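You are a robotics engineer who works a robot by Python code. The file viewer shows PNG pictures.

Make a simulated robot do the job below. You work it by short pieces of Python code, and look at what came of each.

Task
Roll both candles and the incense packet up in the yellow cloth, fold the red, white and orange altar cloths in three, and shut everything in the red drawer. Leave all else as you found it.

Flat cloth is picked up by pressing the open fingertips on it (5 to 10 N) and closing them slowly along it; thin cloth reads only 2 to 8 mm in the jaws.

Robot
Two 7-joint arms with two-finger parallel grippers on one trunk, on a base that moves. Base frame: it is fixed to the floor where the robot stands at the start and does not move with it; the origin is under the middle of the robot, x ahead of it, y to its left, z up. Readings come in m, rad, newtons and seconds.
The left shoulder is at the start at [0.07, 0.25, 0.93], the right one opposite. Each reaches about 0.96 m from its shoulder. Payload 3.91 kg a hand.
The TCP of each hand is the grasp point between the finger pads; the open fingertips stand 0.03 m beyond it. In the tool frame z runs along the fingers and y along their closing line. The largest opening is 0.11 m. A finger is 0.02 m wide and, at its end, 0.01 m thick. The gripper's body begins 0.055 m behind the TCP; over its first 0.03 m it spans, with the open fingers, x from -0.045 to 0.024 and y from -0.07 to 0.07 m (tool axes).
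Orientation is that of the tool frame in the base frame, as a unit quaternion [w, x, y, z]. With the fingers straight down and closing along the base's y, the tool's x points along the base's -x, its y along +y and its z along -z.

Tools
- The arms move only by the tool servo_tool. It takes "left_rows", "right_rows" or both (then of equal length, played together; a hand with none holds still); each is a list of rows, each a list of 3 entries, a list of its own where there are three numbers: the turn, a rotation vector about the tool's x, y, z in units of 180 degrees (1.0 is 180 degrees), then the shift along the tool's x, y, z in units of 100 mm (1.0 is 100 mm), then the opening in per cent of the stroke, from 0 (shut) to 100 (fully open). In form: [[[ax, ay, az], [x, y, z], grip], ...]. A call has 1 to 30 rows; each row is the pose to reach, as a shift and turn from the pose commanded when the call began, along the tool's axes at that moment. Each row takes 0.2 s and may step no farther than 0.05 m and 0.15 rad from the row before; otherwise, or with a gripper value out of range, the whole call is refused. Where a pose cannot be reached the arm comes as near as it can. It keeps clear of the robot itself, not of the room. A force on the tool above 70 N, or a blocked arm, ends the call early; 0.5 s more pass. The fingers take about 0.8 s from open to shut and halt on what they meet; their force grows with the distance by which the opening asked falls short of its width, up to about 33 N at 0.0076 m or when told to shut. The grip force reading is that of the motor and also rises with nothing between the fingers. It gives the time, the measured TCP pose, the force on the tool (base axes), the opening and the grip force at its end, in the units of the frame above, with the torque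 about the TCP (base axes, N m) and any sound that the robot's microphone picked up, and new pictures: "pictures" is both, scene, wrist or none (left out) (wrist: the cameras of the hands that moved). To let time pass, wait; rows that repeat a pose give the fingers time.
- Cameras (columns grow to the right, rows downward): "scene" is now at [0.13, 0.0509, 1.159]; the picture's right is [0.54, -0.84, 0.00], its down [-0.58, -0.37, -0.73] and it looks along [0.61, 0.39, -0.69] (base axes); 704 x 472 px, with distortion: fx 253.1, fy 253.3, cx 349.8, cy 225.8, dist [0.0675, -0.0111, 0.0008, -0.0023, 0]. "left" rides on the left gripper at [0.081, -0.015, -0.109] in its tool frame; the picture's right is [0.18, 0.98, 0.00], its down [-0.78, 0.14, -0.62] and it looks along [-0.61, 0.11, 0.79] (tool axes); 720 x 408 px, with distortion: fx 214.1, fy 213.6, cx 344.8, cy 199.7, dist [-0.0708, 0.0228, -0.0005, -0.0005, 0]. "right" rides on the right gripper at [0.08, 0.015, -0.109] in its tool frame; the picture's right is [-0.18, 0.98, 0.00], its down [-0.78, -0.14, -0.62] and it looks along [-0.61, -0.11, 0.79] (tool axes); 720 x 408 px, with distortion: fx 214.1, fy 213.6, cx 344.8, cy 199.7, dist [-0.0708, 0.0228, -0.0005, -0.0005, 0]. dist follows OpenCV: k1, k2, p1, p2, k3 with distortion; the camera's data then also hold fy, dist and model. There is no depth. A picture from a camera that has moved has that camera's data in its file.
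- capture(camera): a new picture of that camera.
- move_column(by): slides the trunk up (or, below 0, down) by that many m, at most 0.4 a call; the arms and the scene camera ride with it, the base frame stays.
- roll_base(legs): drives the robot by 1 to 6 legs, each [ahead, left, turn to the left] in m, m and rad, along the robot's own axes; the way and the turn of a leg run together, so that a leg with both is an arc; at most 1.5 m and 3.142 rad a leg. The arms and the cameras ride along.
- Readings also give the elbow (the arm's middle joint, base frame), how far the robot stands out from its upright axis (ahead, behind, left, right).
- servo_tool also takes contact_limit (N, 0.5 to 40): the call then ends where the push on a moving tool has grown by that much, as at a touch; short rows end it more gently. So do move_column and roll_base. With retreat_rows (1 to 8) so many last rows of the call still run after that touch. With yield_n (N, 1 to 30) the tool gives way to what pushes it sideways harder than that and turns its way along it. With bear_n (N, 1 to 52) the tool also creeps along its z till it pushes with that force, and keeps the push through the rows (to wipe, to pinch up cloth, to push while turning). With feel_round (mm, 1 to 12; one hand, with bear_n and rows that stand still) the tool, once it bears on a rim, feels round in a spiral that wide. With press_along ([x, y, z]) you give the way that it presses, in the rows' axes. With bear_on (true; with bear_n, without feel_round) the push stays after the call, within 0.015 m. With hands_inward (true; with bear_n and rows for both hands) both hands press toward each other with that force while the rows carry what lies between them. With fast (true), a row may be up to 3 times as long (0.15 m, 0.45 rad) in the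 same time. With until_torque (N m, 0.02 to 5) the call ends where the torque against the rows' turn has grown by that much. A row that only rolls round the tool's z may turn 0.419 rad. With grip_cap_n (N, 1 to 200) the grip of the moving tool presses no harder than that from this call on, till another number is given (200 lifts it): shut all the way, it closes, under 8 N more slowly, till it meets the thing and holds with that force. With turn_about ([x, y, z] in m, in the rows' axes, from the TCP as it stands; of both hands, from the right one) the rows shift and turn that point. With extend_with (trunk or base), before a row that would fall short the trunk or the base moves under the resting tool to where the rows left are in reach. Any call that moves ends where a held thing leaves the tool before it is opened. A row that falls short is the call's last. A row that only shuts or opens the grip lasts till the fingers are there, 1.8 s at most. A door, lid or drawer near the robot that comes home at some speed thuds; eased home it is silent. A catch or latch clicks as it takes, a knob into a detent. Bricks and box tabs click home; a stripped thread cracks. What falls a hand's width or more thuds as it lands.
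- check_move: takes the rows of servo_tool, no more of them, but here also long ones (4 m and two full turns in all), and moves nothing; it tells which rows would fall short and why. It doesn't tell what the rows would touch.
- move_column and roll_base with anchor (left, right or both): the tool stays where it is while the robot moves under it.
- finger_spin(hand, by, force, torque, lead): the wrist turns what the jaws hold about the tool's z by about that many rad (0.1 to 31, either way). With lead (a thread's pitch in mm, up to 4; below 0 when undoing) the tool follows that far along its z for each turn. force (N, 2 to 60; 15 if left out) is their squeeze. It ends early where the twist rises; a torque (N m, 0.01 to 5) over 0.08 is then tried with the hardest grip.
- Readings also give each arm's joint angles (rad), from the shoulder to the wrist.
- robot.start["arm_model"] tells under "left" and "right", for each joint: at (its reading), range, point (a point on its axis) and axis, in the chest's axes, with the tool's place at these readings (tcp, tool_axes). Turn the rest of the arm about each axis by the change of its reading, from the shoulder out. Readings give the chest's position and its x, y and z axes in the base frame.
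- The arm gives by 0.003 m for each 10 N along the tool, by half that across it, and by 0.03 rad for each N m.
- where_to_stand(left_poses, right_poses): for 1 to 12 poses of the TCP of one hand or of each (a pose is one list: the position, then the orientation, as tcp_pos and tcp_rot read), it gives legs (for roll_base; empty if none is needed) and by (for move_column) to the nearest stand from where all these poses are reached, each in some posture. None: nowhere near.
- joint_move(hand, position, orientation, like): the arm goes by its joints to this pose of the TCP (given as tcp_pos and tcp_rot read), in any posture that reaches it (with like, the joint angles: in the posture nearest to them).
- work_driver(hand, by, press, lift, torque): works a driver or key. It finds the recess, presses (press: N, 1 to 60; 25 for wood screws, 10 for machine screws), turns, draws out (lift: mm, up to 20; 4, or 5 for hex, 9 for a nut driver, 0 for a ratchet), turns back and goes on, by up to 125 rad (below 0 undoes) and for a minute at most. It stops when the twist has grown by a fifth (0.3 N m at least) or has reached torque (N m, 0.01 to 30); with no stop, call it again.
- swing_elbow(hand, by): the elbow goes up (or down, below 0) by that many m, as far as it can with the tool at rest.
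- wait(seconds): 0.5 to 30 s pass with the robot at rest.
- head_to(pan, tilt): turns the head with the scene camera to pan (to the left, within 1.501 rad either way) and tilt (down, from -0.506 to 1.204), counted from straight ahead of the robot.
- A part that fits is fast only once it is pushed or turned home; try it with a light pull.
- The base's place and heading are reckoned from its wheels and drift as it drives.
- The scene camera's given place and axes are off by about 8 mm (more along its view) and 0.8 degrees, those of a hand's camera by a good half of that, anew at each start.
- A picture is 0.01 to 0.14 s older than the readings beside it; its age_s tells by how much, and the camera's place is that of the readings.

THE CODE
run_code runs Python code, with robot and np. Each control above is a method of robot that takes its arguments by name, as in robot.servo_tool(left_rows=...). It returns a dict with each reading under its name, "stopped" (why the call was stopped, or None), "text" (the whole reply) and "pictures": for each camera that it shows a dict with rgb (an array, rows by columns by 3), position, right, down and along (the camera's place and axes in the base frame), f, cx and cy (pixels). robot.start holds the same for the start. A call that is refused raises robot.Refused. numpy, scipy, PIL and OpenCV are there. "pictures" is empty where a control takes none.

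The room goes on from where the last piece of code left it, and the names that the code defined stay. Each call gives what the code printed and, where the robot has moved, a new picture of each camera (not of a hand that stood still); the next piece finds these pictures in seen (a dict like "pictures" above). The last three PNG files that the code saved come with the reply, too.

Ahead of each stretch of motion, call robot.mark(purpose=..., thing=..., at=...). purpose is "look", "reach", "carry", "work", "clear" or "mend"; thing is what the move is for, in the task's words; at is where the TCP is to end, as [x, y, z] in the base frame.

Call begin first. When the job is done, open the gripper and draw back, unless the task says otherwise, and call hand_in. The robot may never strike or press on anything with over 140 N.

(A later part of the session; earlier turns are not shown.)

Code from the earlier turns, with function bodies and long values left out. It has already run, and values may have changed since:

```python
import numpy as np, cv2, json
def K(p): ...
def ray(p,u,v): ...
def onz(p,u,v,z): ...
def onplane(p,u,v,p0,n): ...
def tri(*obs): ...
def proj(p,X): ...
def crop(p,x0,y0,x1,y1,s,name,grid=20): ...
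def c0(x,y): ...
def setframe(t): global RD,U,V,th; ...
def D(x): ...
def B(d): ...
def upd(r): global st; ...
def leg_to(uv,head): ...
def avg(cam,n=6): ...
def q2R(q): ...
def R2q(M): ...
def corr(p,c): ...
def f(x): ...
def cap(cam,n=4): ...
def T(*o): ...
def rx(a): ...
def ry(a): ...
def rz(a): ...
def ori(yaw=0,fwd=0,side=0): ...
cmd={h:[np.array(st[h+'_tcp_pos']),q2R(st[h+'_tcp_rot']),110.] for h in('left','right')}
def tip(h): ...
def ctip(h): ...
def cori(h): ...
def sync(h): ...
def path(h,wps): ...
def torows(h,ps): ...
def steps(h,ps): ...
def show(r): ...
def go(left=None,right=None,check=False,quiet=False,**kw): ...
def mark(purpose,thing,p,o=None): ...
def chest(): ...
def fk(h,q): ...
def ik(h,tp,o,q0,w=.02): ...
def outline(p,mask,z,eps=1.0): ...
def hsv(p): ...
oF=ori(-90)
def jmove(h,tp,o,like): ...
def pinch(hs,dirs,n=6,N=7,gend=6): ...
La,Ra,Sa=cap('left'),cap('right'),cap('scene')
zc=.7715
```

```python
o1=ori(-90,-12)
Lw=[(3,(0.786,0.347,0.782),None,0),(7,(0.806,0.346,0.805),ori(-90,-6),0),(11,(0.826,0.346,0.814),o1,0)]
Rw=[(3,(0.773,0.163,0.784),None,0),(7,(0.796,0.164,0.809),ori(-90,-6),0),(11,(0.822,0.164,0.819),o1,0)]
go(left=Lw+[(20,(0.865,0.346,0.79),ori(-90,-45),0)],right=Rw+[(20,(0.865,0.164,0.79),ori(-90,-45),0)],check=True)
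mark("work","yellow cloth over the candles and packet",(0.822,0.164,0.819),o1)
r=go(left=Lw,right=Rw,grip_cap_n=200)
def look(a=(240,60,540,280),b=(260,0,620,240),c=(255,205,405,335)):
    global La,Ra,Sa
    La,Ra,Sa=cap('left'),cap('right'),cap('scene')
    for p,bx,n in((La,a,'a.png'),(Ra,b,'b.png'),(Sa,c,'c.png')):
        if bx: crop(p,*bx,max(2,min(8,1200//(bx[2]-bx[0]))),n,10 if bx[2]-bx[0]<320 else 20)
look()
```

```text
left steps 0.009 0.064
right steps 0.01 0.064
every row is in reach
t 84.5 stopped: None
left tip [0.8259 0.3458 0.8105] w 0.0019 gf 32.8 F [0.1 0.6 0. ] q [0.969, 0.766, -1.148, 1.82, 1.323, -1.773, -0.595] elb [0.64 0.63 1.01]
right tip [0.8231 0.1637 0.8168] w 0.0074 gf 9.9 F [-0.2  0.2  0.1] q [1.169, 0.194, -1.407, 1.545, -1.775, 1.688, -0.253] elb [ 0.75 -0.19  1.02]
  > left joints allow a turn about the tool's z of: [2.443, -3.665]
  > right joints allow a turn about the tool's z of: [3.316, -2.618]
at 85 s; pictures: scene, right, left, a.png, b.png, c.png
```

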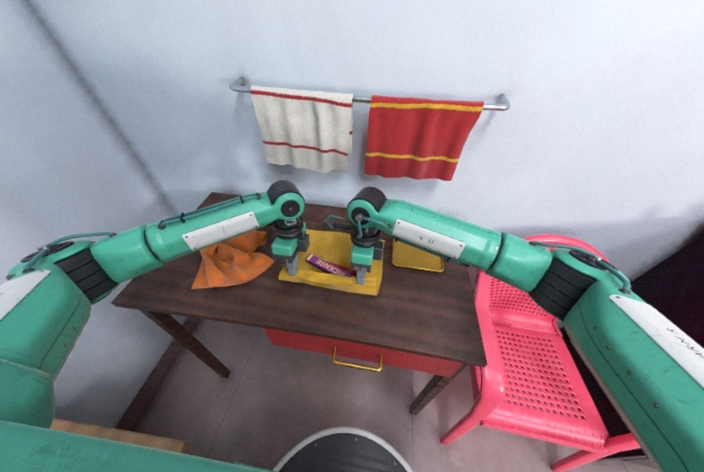

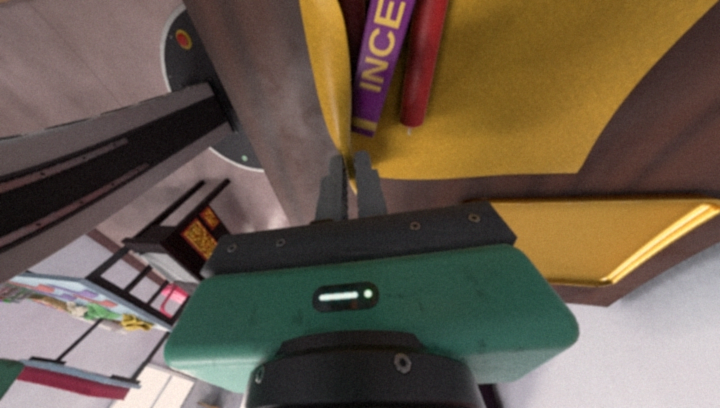

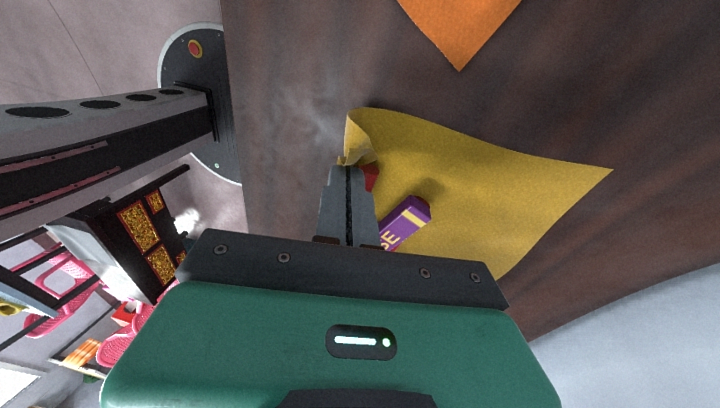

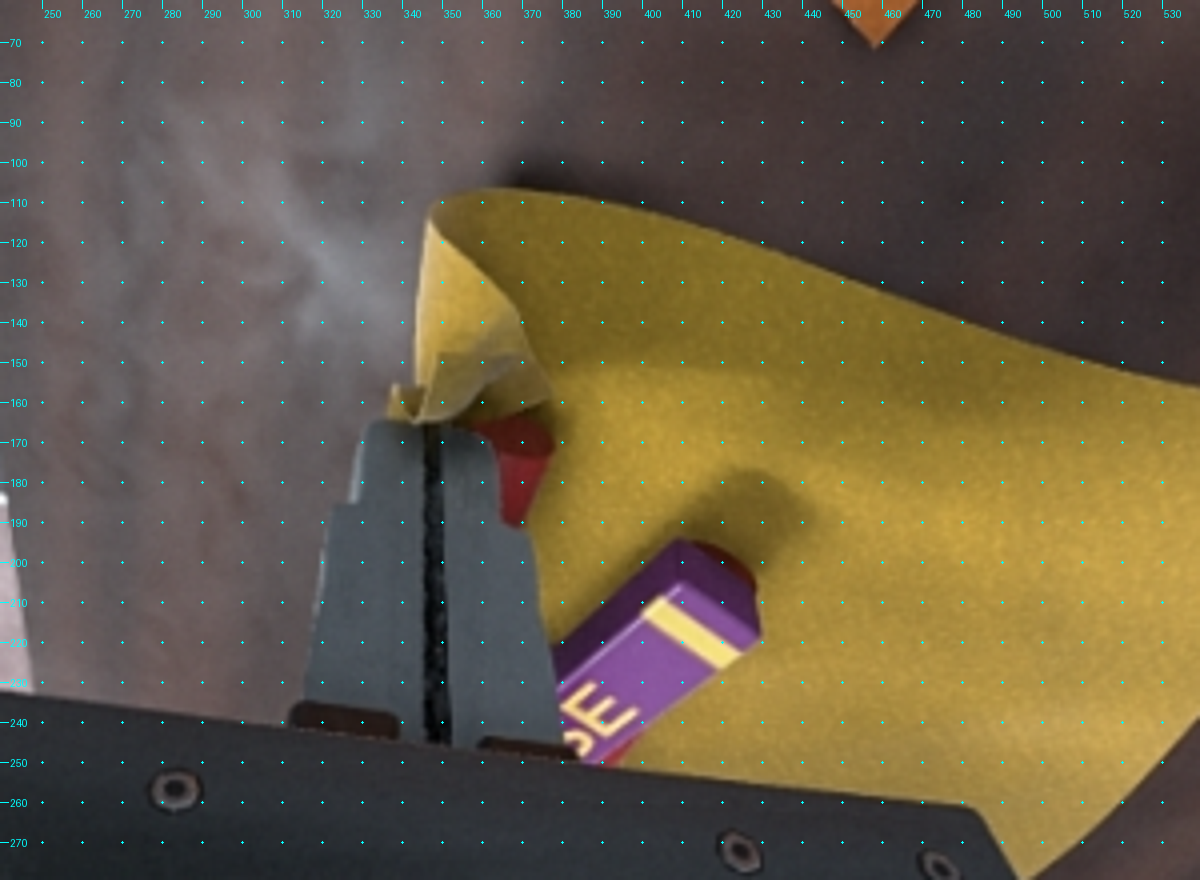

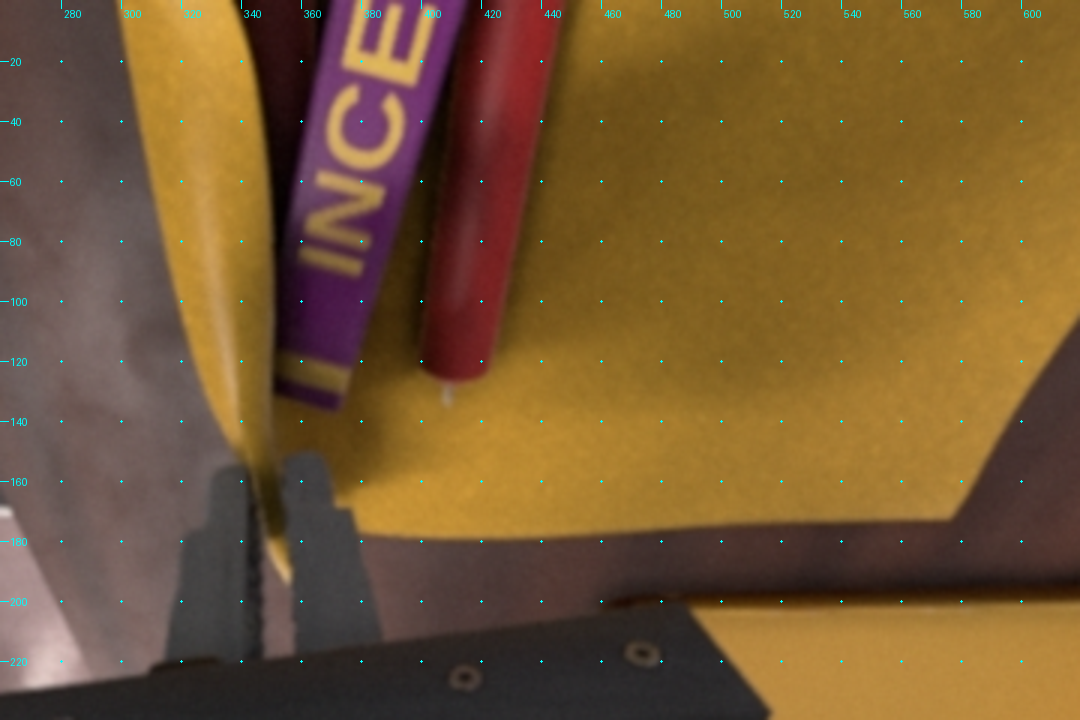

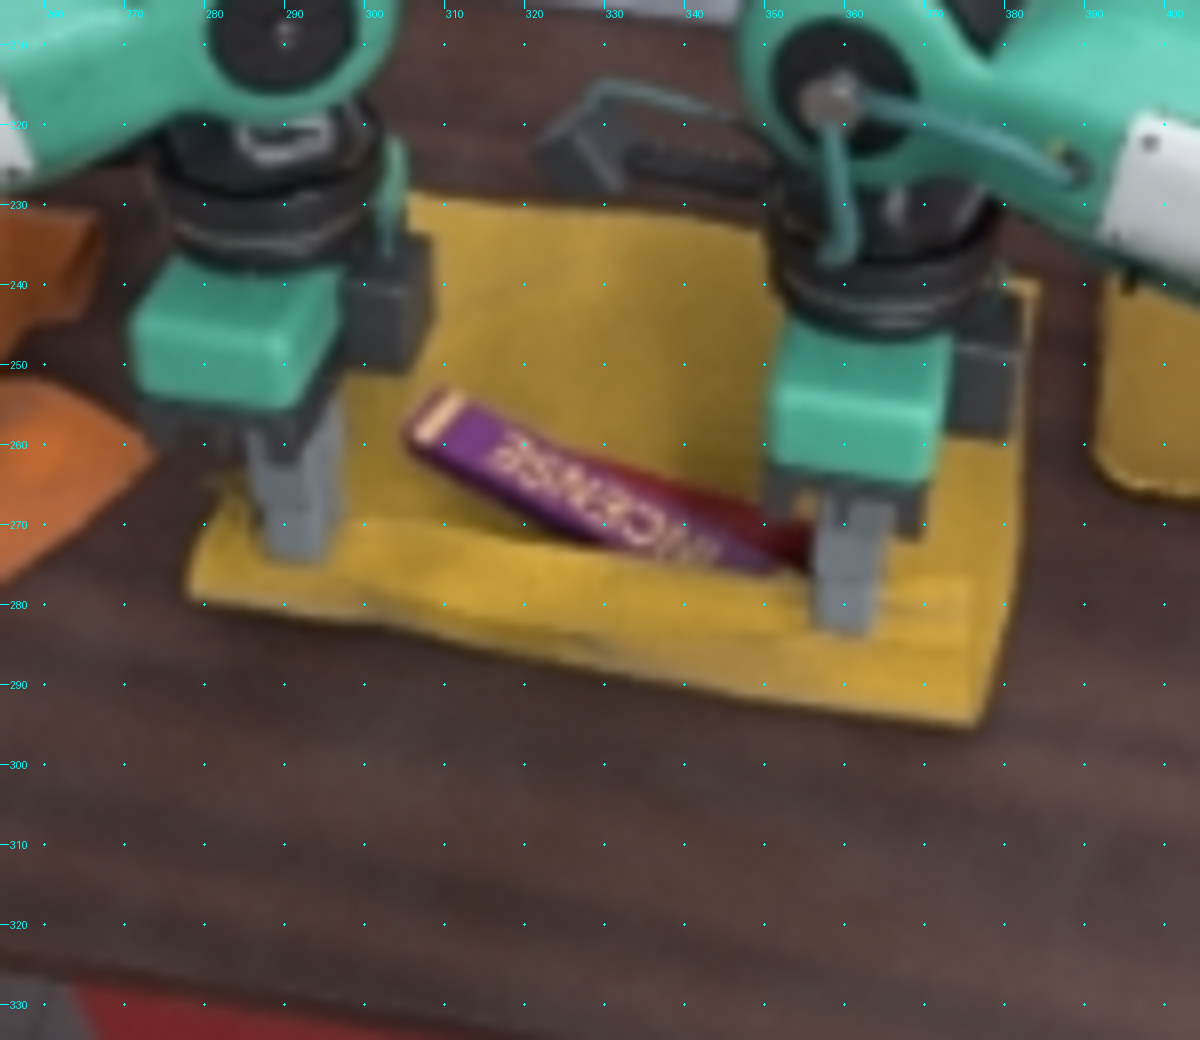

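```python
sync('left');sync('right')
o2=ori(-90,-30)
mark("work","yellow cloth over the candles and packet",(0.848,0.164,0.806),o2)
r=go(left=[(8,(0.846,0.346,0.803),o2,0)],right=[(8,(0.848,0.164,0.806),o2,0)])
look(a=(240,60,540,280),b=(260,0,560,240))
```

```text
t 86.8 stopped: None
left tip [0.8462 0.3456 0.803 ] w 0.0019 gf 33.0 F [ 0.1  1.  -0.4] q [1.168, 0.66, -1.407, 1.482, 1.646, -1.813, -0.726] elb [0.69 0.6  1.05]
right tip [0.8483 0.1634 0.8065] w 0.007 gf 9.5 F [-0.5 -0.2  0.4] q [1.192, 0.093, -1.417, 1.169, -1.511, 1.78, -0.483] elb [ 0.75 -0.15  1.03]
  > left joints allow a turn about the tool's z of: [2.269, -3.665]
  > right joints allow a turn about the tool's z of: [3.491, -2.443]
at 87 s; pictures: scene, right, left, a.png, b.png, c.png
```

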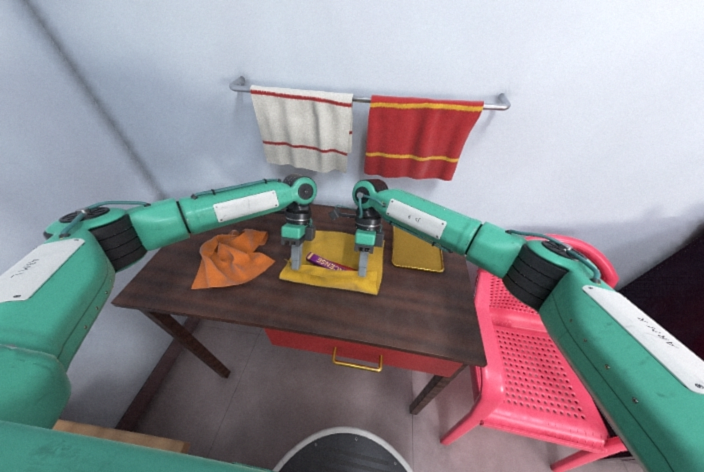

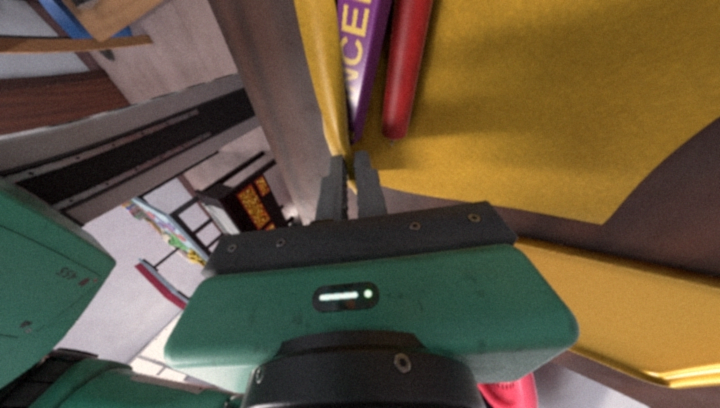

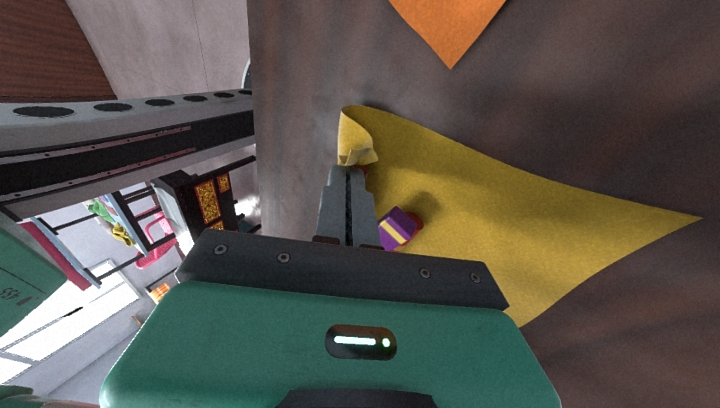

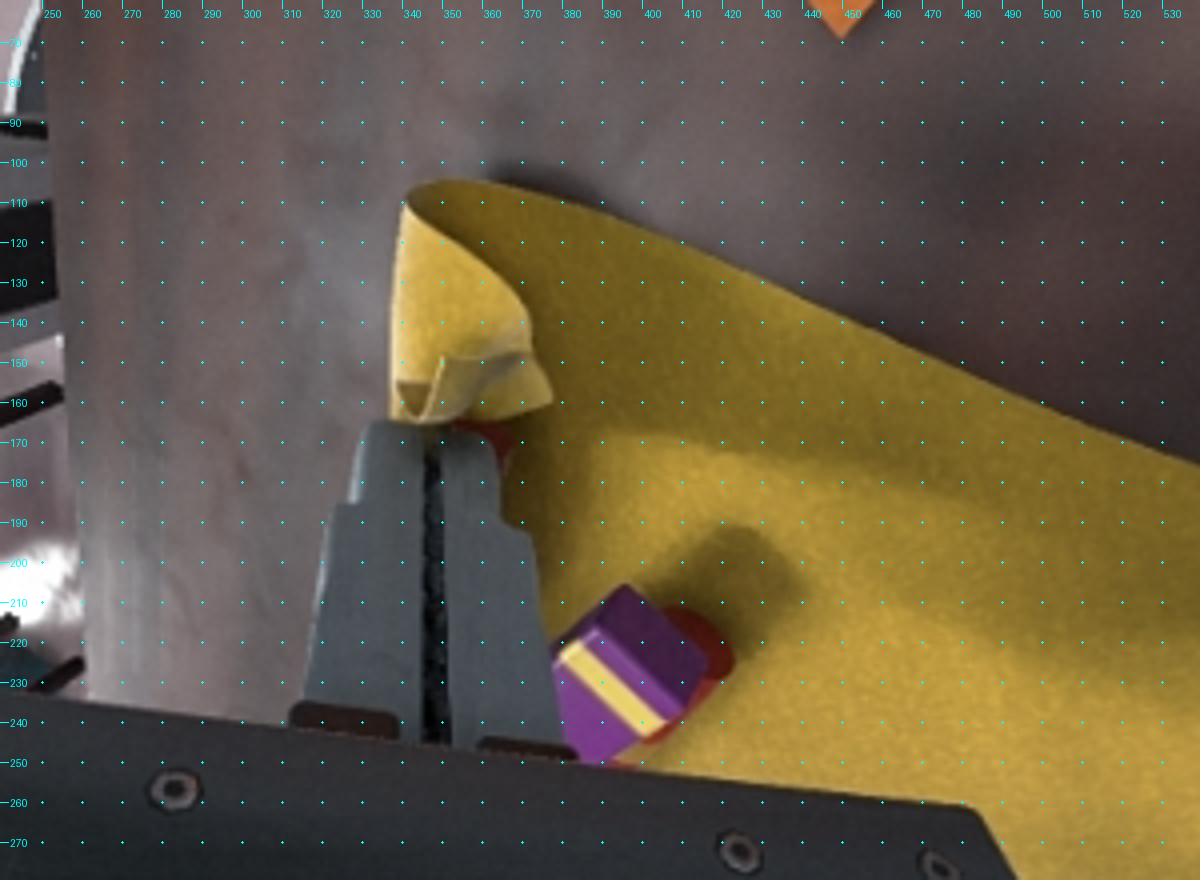

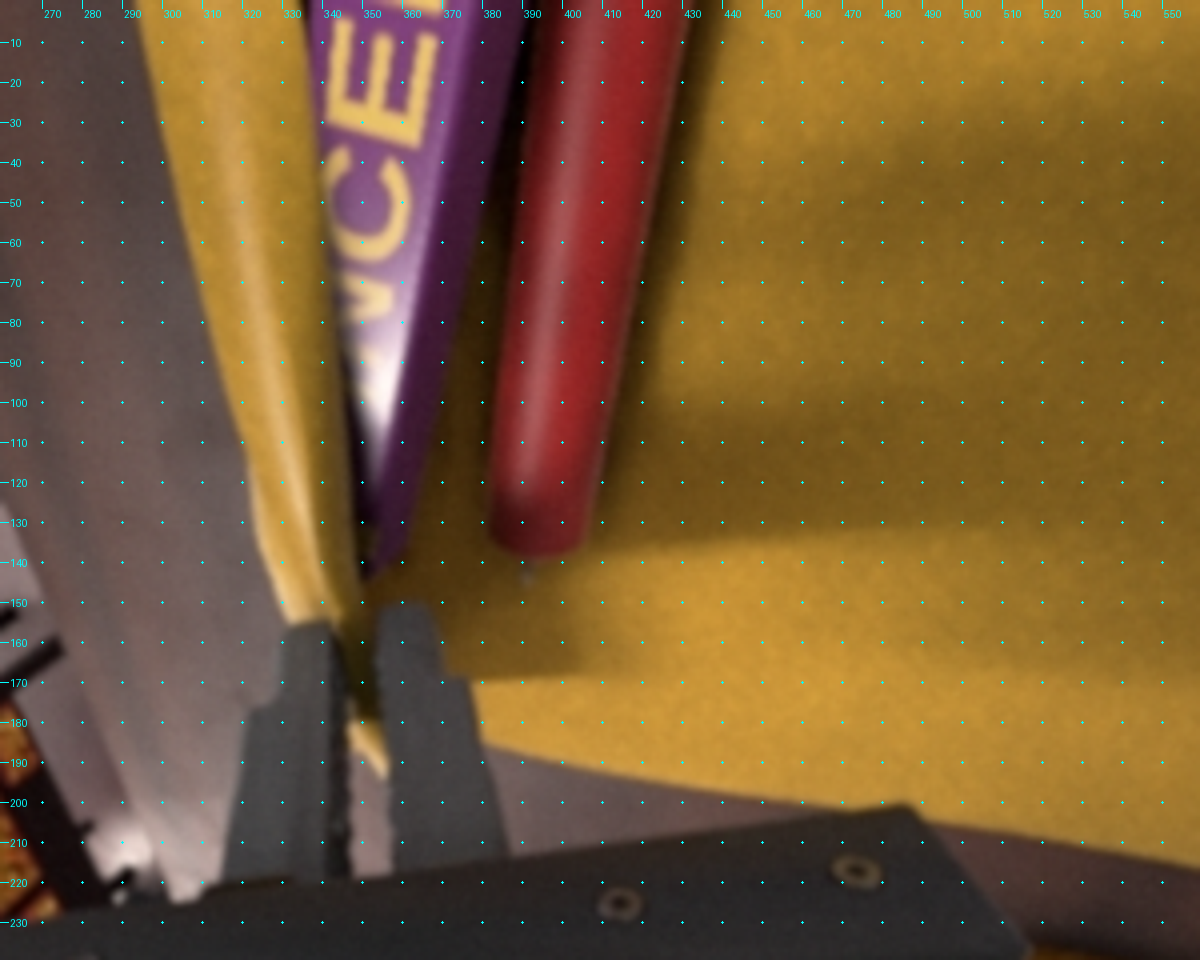

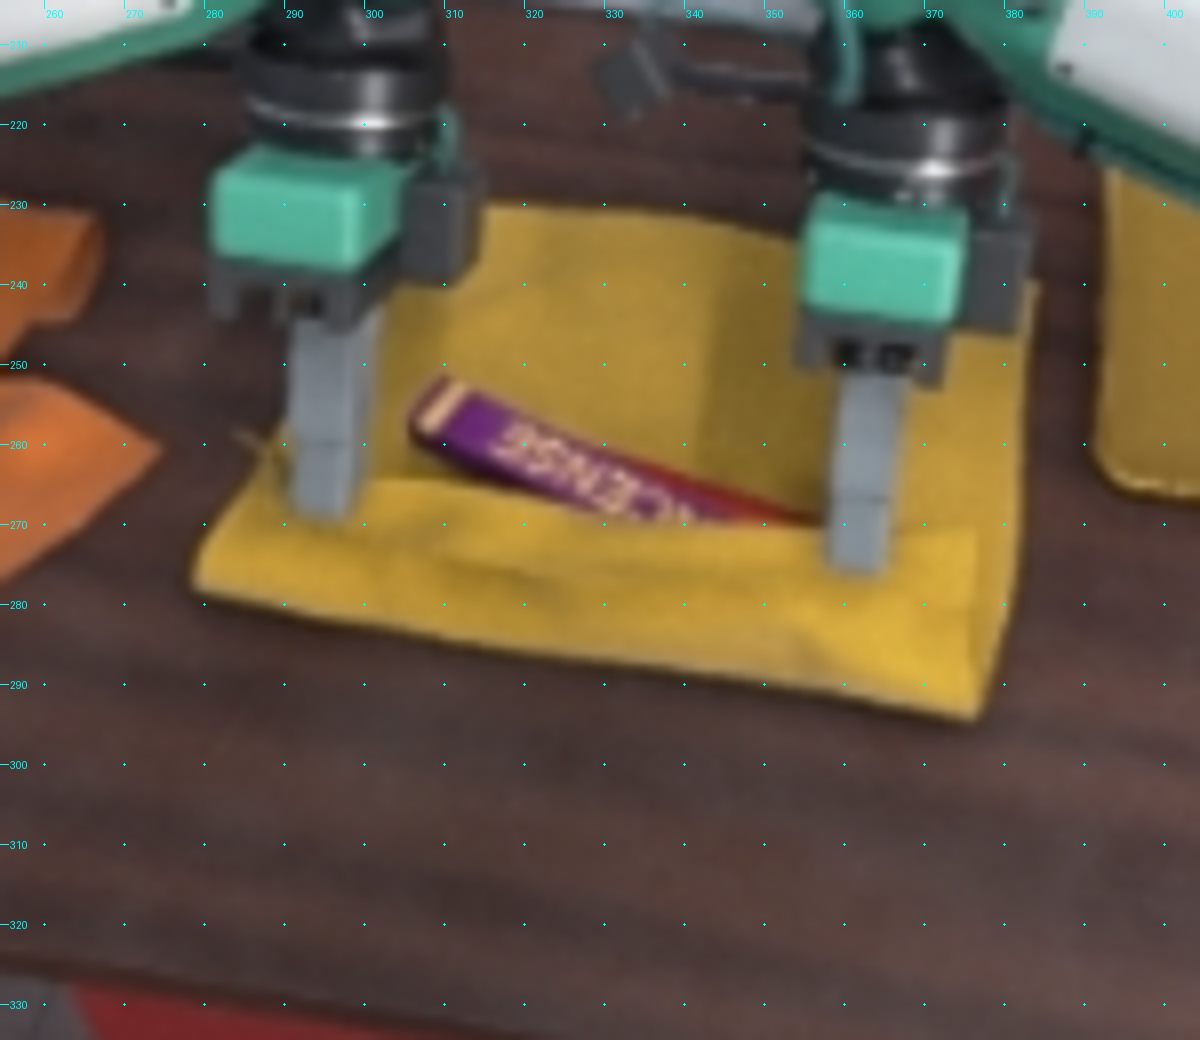

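```python
o3=ori(-90,-42)
Lw=[(8,(0.872,0.346,0.798),o3,0)];Rw=[(8,(0.878,0.16,0.802),o3,0)]
go(left=Lw,right=Rw,check=True)
mark("work","yellow cloth over the candles and packet",(0.878,0.16,0.802),o3)
r=go(left=Lw,right=Rw)
look(a=(240,60,540,280),b=(260,0,560,240))
```

```text
left steps 0.006 0.026
right steps 0.006 0.026
every row is in reach
t 89.0 stopped: None
left tip [0.8716 0.3463 0.7983] w 0.0019 gf 33.2 F [ 0.1  0.6 -1.2] q [1.288, 0.529, -1.628, 1.175, 1.871, -1.866, -0.883] elb [0.73 0.55 1.07]
right tip [0.8782 0.1595 0.8017] w 0.0063 gf 6.9 F [-0.4  0.4 -0.2] q [1.225, -0.049, -1.47, 0.759, -1.36, 1.902, -0.709] elb [ 0.76 -0.09  1.04]
  > left joints allow a turn about the tool's z of: [2.094, -4.014]
  > right joints allow a turn about the tool's z of: [3.84, -2.269]
at 89 s; pictures: scene, right, left, a.png, b.png, c.png
```

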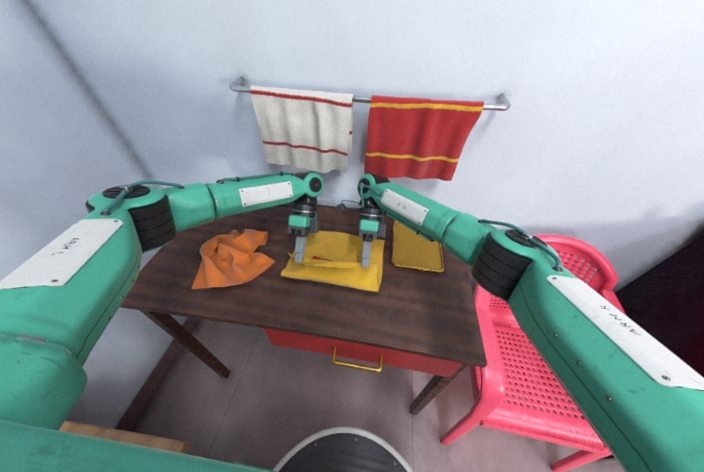

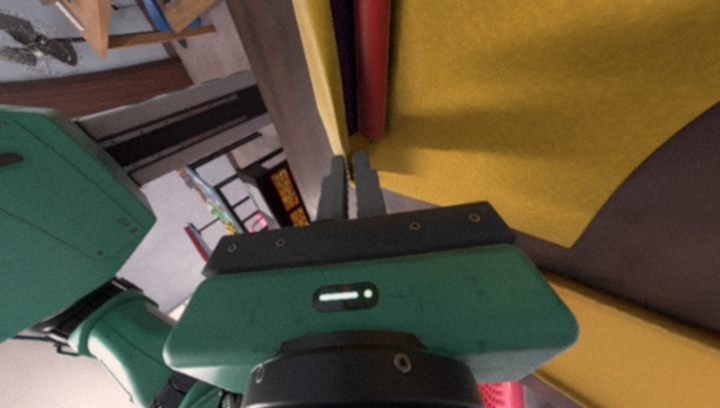

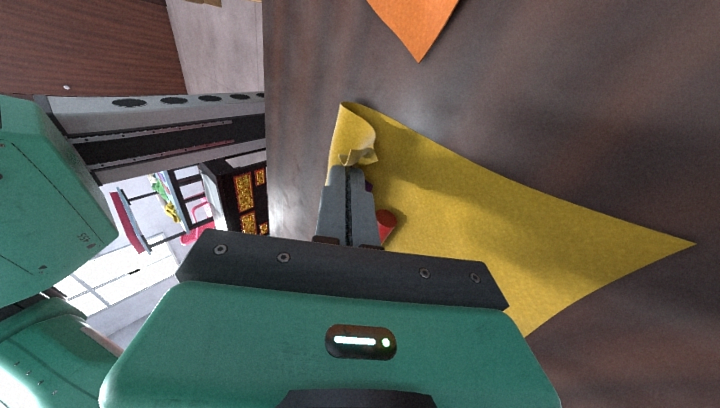

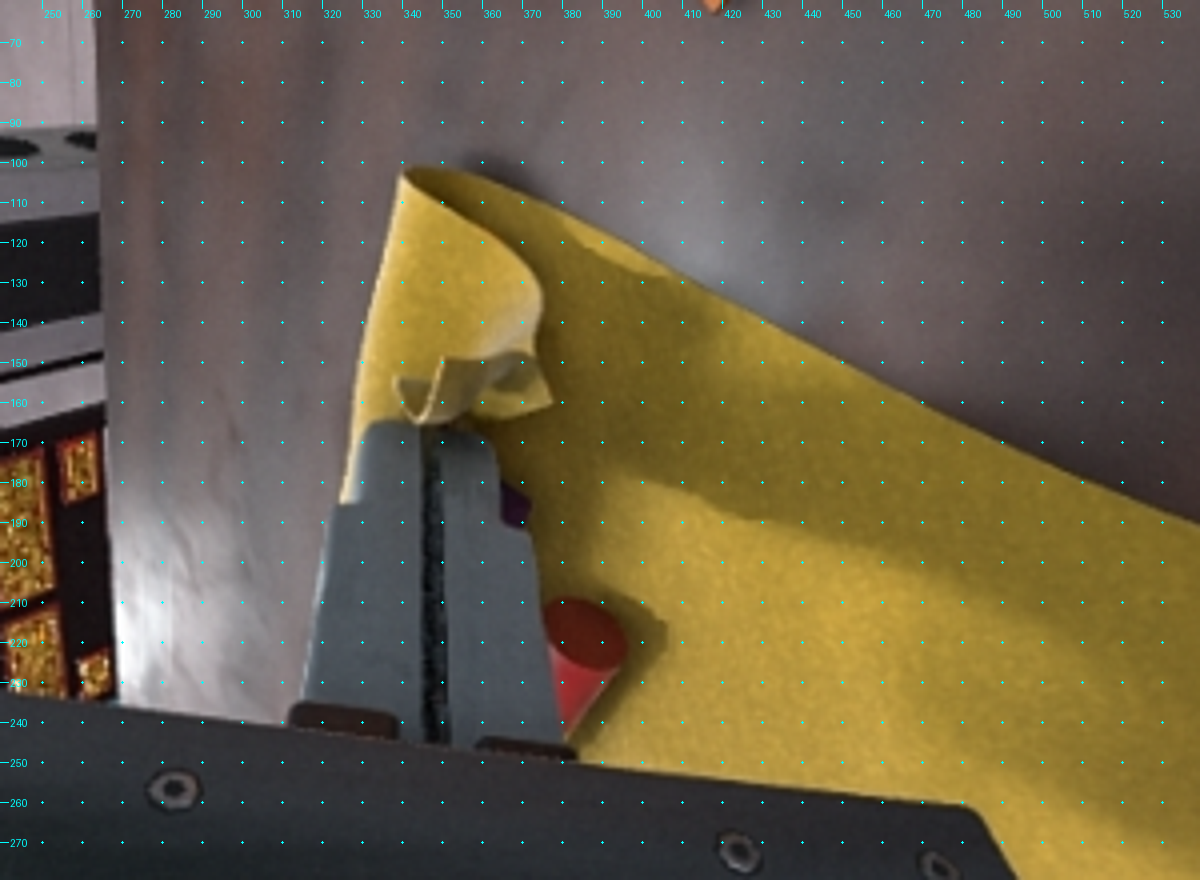

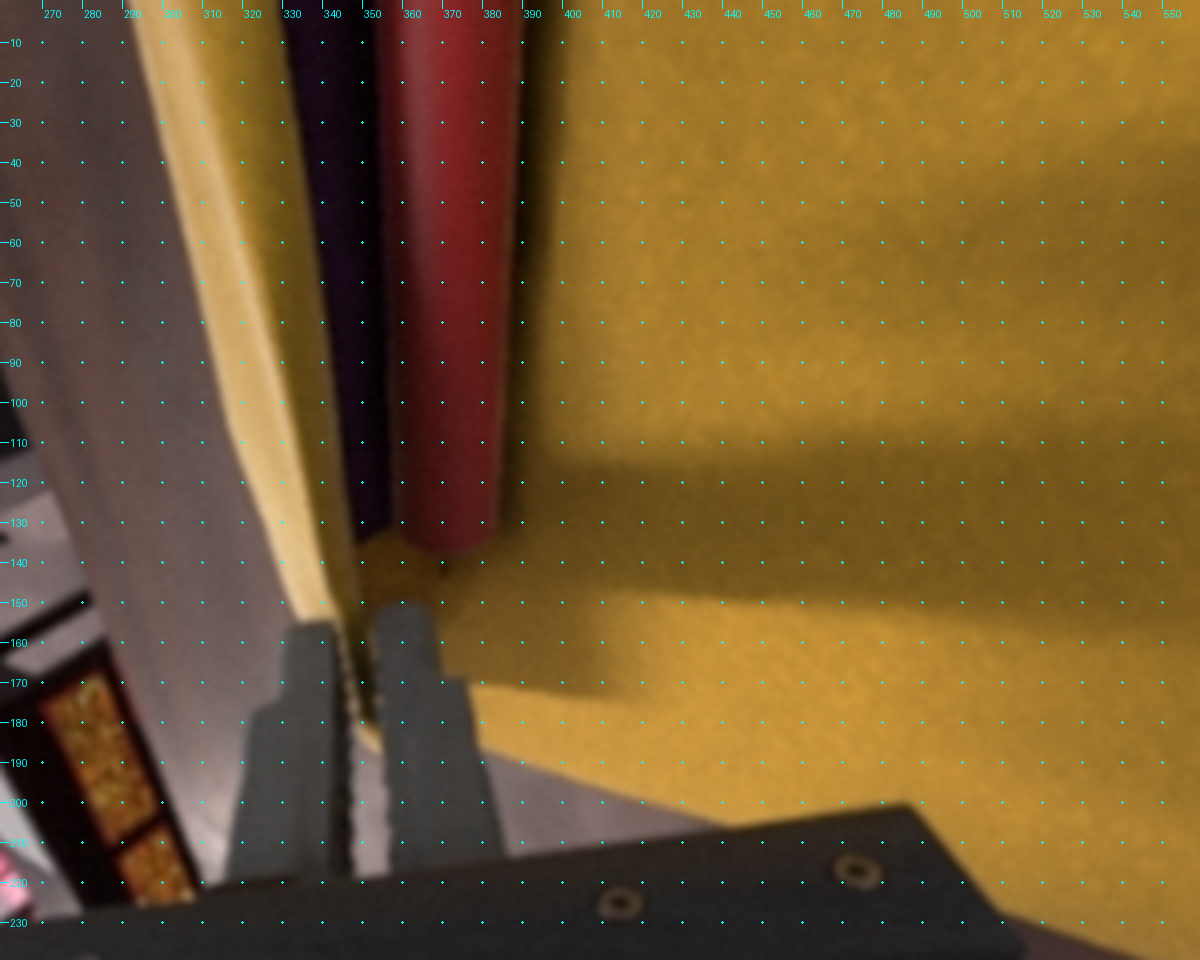

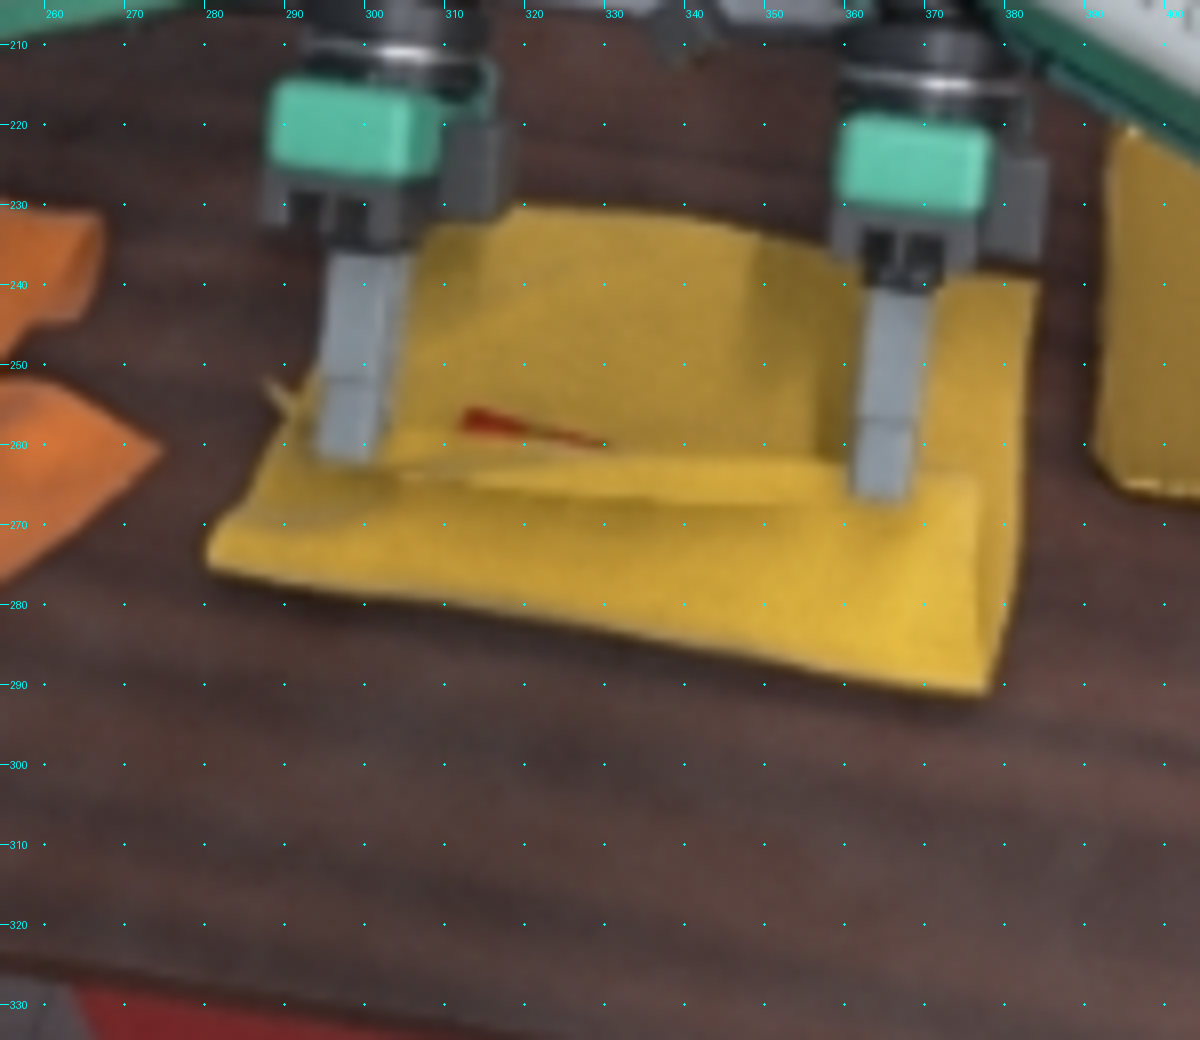

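```python
print('far candle',D(onz(La,386,218,.7715)),D(onz(Ra,370,133,.7715)),'fold',D(onz(Sa,281,274,.77)),D(onz(Sa,377.5,290,.77)))
print('far edge',[D(onz(Sa,*uv,.761)) for uv in [(320,230.3),(345,232),(383.5,239.7)]],D(onz(La,696,243,.761)),D(onz(Ra,571,247,.761)))
o4=ori(-90,-25)
Lw=[(3,(0.877,0.346,0.789),None,0),(5,(0.873,0.346,0.795),None,20),(10,(0.915,0.346,0.825),o4,30)]
Rw=[(3,(0.884,0.16,0.792),None,0),(5,(0.88,0.16,0.798),None,20),(10,(0.92,0.16,0.825),o4,30)]
go(left=Lw,right=Rw,check=True)
mark("clear","yellow cloth",(0.92,0.16,0.825),o4)
r=go(left=Lw,right=Rw)
look(a=(240,60,540,280),b=(260,0,560,240))
```

```text
far candle [0.9066 0.3135 0.7715] [0.8768 0.1673 0.7715] fold [0.8378 0.3916 0.77  ] [0.8318 0.115  0.77  ]
far edge [array([1.0301, 0.3263, 0.761 ]), array([1.0367, 0.2414, 0.761 ]), array([1.0243, 0.1105, 0.761 ])] [1.032 0.388 0.761] [1.0214 0.1061 0.761 ]
left steps 0.014 0.059
right steps 0.013 0.059
every row is in reach
t 91.6 stopped: None
left tip [0.9153 0.3462 0.8252] w 0.03 gf 0.0 F [ 0.   0.8 -0.3] q [1.374, 0.585, -1.616, 1.299, 1.74, -1.707, -0.841] elb [0.72 0.57 1.1 ]
right tip [0.9205 0.1597 0.8247] w 0.0281 gf 0.0 F [-0.3 -0.1  0. ] q [1.311, 0.021, -1.491, 0.935, -1.484, 1.744, -0.642] elb [ 0.77 -0.12  1.07]
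  > left joints allow a turn about the tool's z of: [2.094, -3.84]
  > right joints allow a turn about the tool's z of: [3.665, -2.269]
at 92 s; pictures: scene, right, left, a.png, b.png, c.png
```

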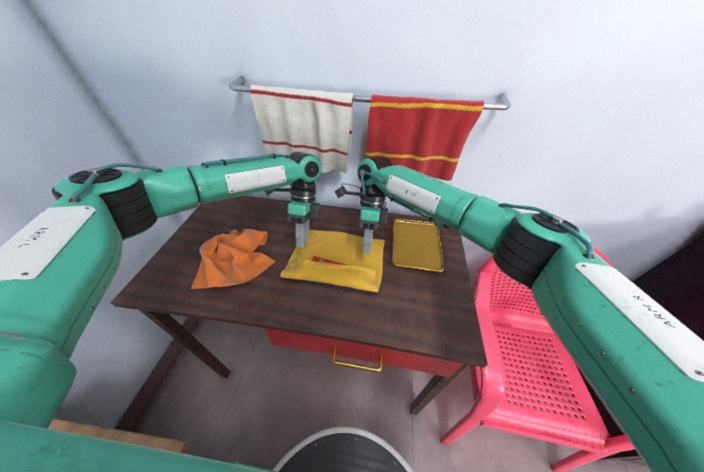

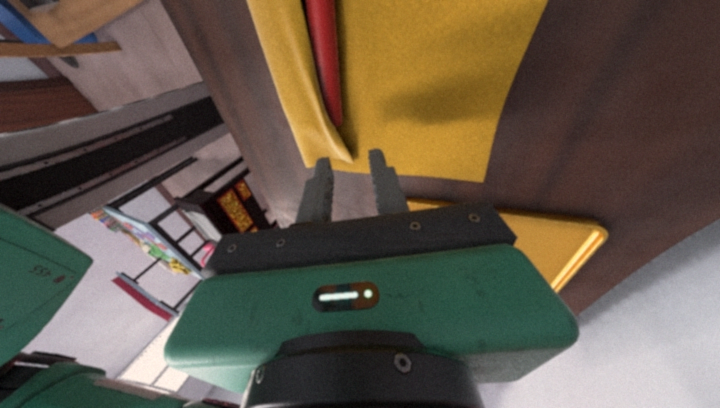

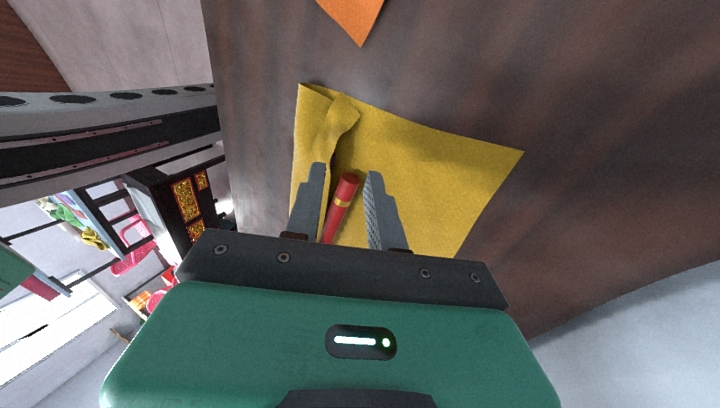

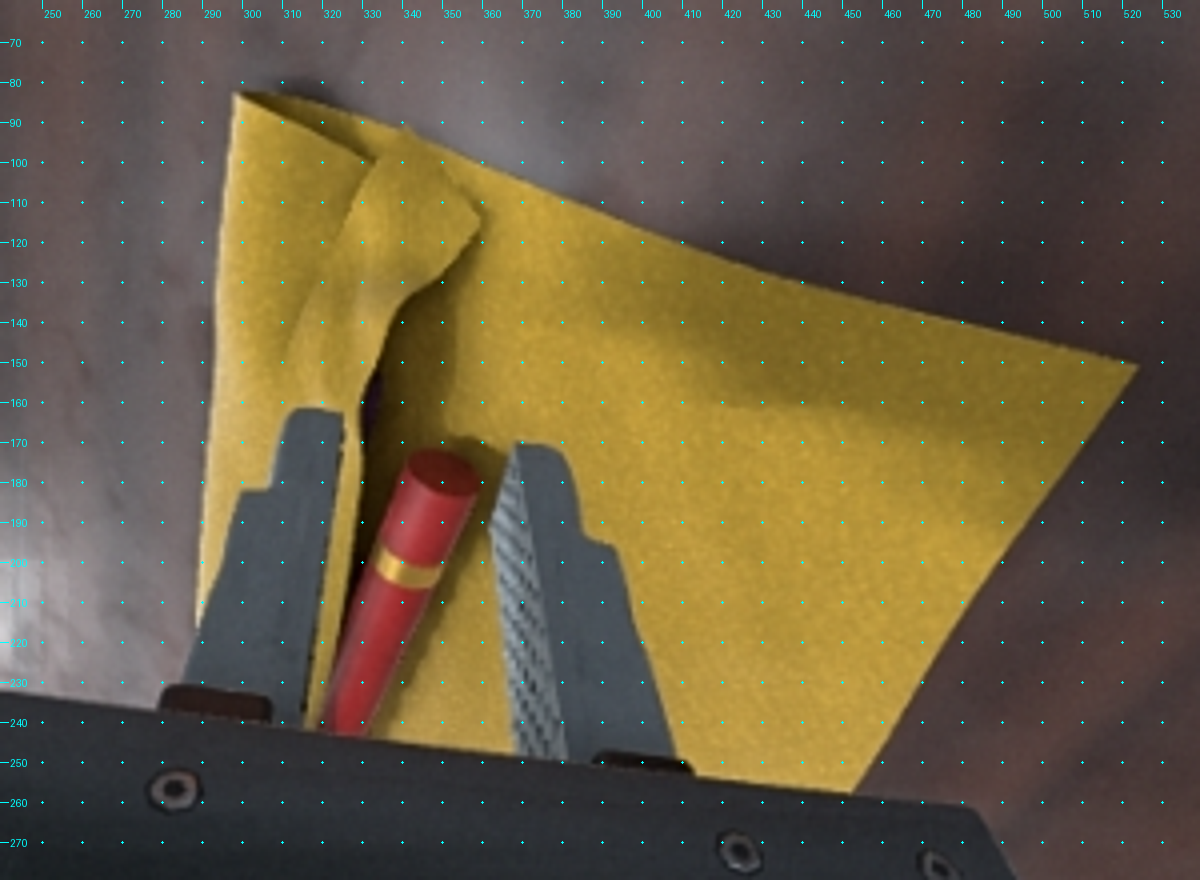

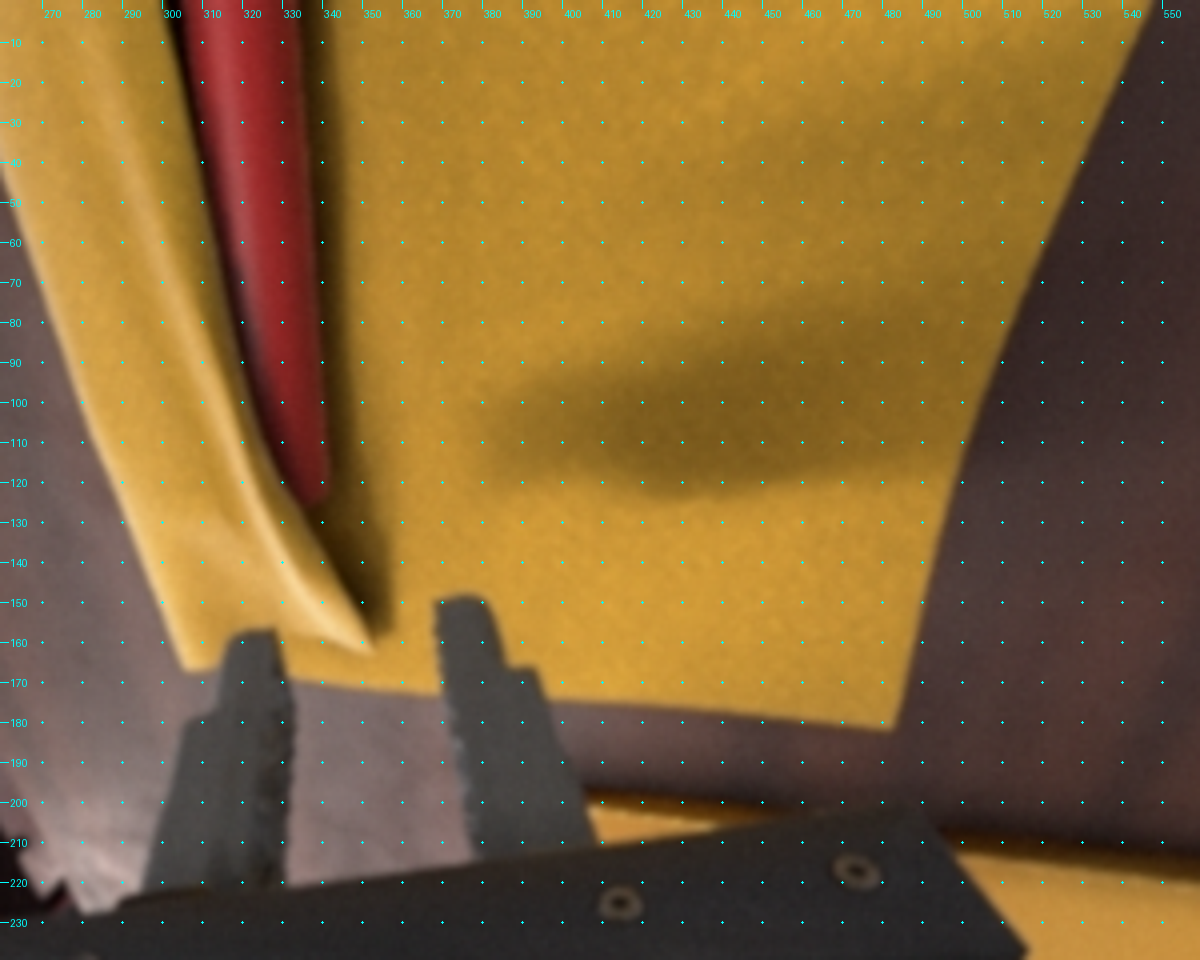

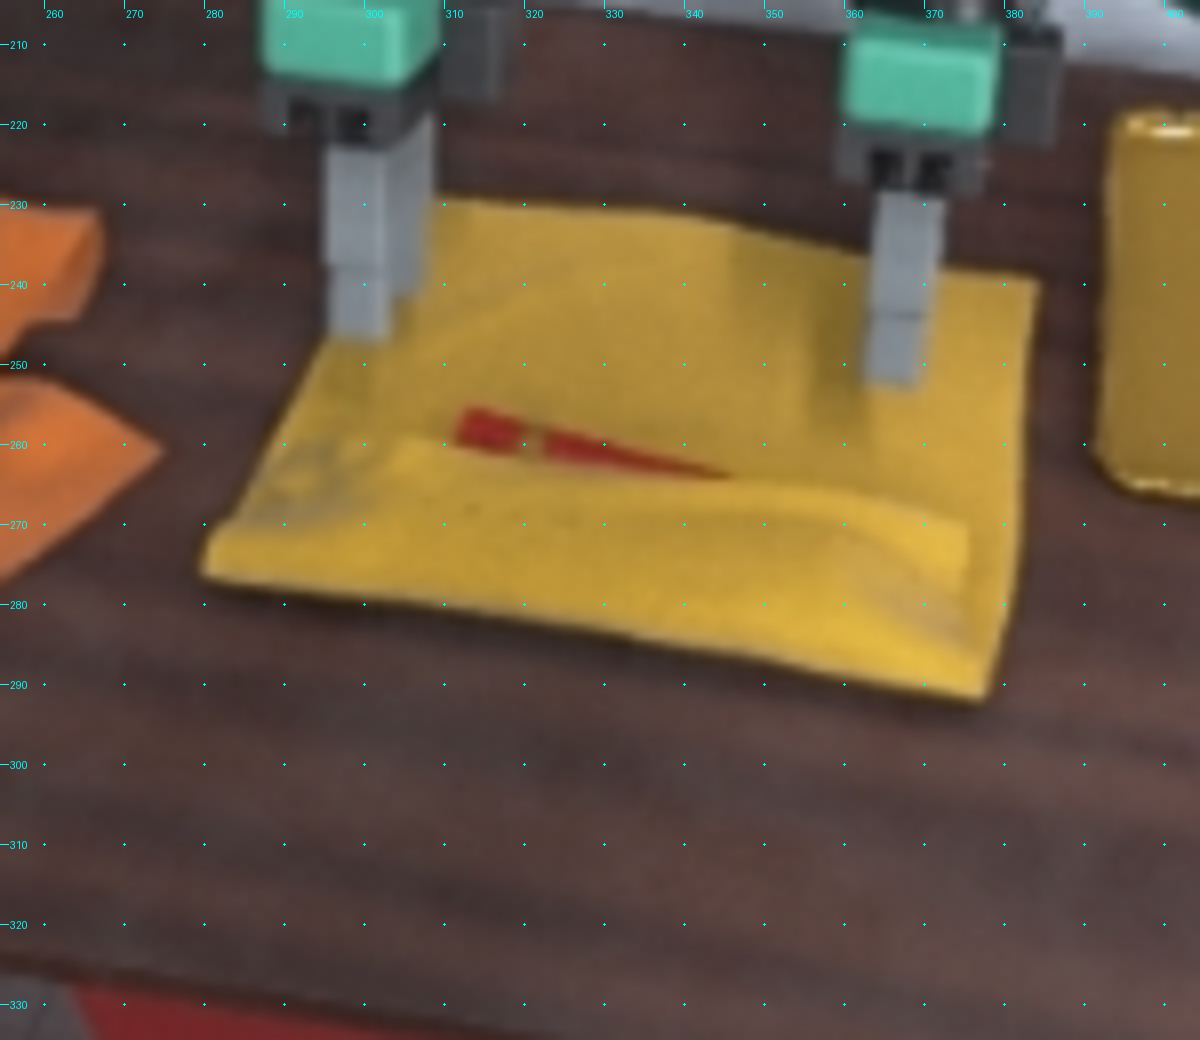

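```python
print('R corner',T((Sa,375.5,270),(Ra,353,162.5)))
print('R fold end',T((Sa,377.8,291),(Ra,305.5,167)))
print('L fold end',T((Sa,280,275),(La,297.7,82.5)))
print('far candle band',T((Sa,321,259.5),(La,341.5,203.5)))
def epi(pa,uva,pb,zs):
    for z in zs:
        X=onz(pa,*uva,z);print('   ',z,D(X).round(3),proj(pb,X)[0].round(1))
print('edge pt in R');epi(Ra,(308,40),Sa,[.785,.795,.805,.815])
print('edge pt in L');epi(La,(329,165),Sa,[.785,.795,.805,.815])
print('L corner');epi(La,(359.5,114),Sa,[.765,.775,.785,.795])
print('far candle',D(onz(La,349.5,177.5,.7715)),D(onz(Ra,331,121,.7715)))
crop(La,270,70,400,250,7,'a.png',10)
```

```text
R corner (array([0.8939, 0.1253, 0.7725]), [0.0011, 0.0011])
R fold end (array([0.8267, 0.114 , 0.7731]), [0.0002, 0.0002])
L fold end (array([0.8335, 0.3904, 0.7715]), [0.0019, 0.0019])
far candle band (array([0.9024, 0.2868, 0.779 ]), [0.0042, 0.0042])
edge pt in R
    0.785 [0.883 0.239 0.785] [336.5 265. ]
    0.795 [0.889 0.239 0.795] [336.9 261.1]
    0.805 [0.896 0.239 0.805] [337.3 257.2]
    0.815 [0.903 0.239 0.815] [337.7 253.2]
edge pt in L
    0.785 [0.885 0.326 0.785] [307.4 260.2]
    0.795 [0.89  0.332 0.795] [305.5 256.6]
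    0.805 [0.895 0.338 0.805] [303.5 253. ]
    0.815 [0.899 0.344 0.815] [301.6 249.4]
L corner
    0.765 [0.898 0.376 0.765] [293.2 258.6]
    0.775 [0.902 0.379 0.775] [292.2 255.5]
    0.785 [0.905 0.382 0.785] [291.2 252.5]
    0.795 [0.909 0.384 0.795] [290.2 249.4]
far candle [0.9047 0.3133 0.7715] [0.878  0.1702 0.7715]
at 92 s; pictures: a.png
```

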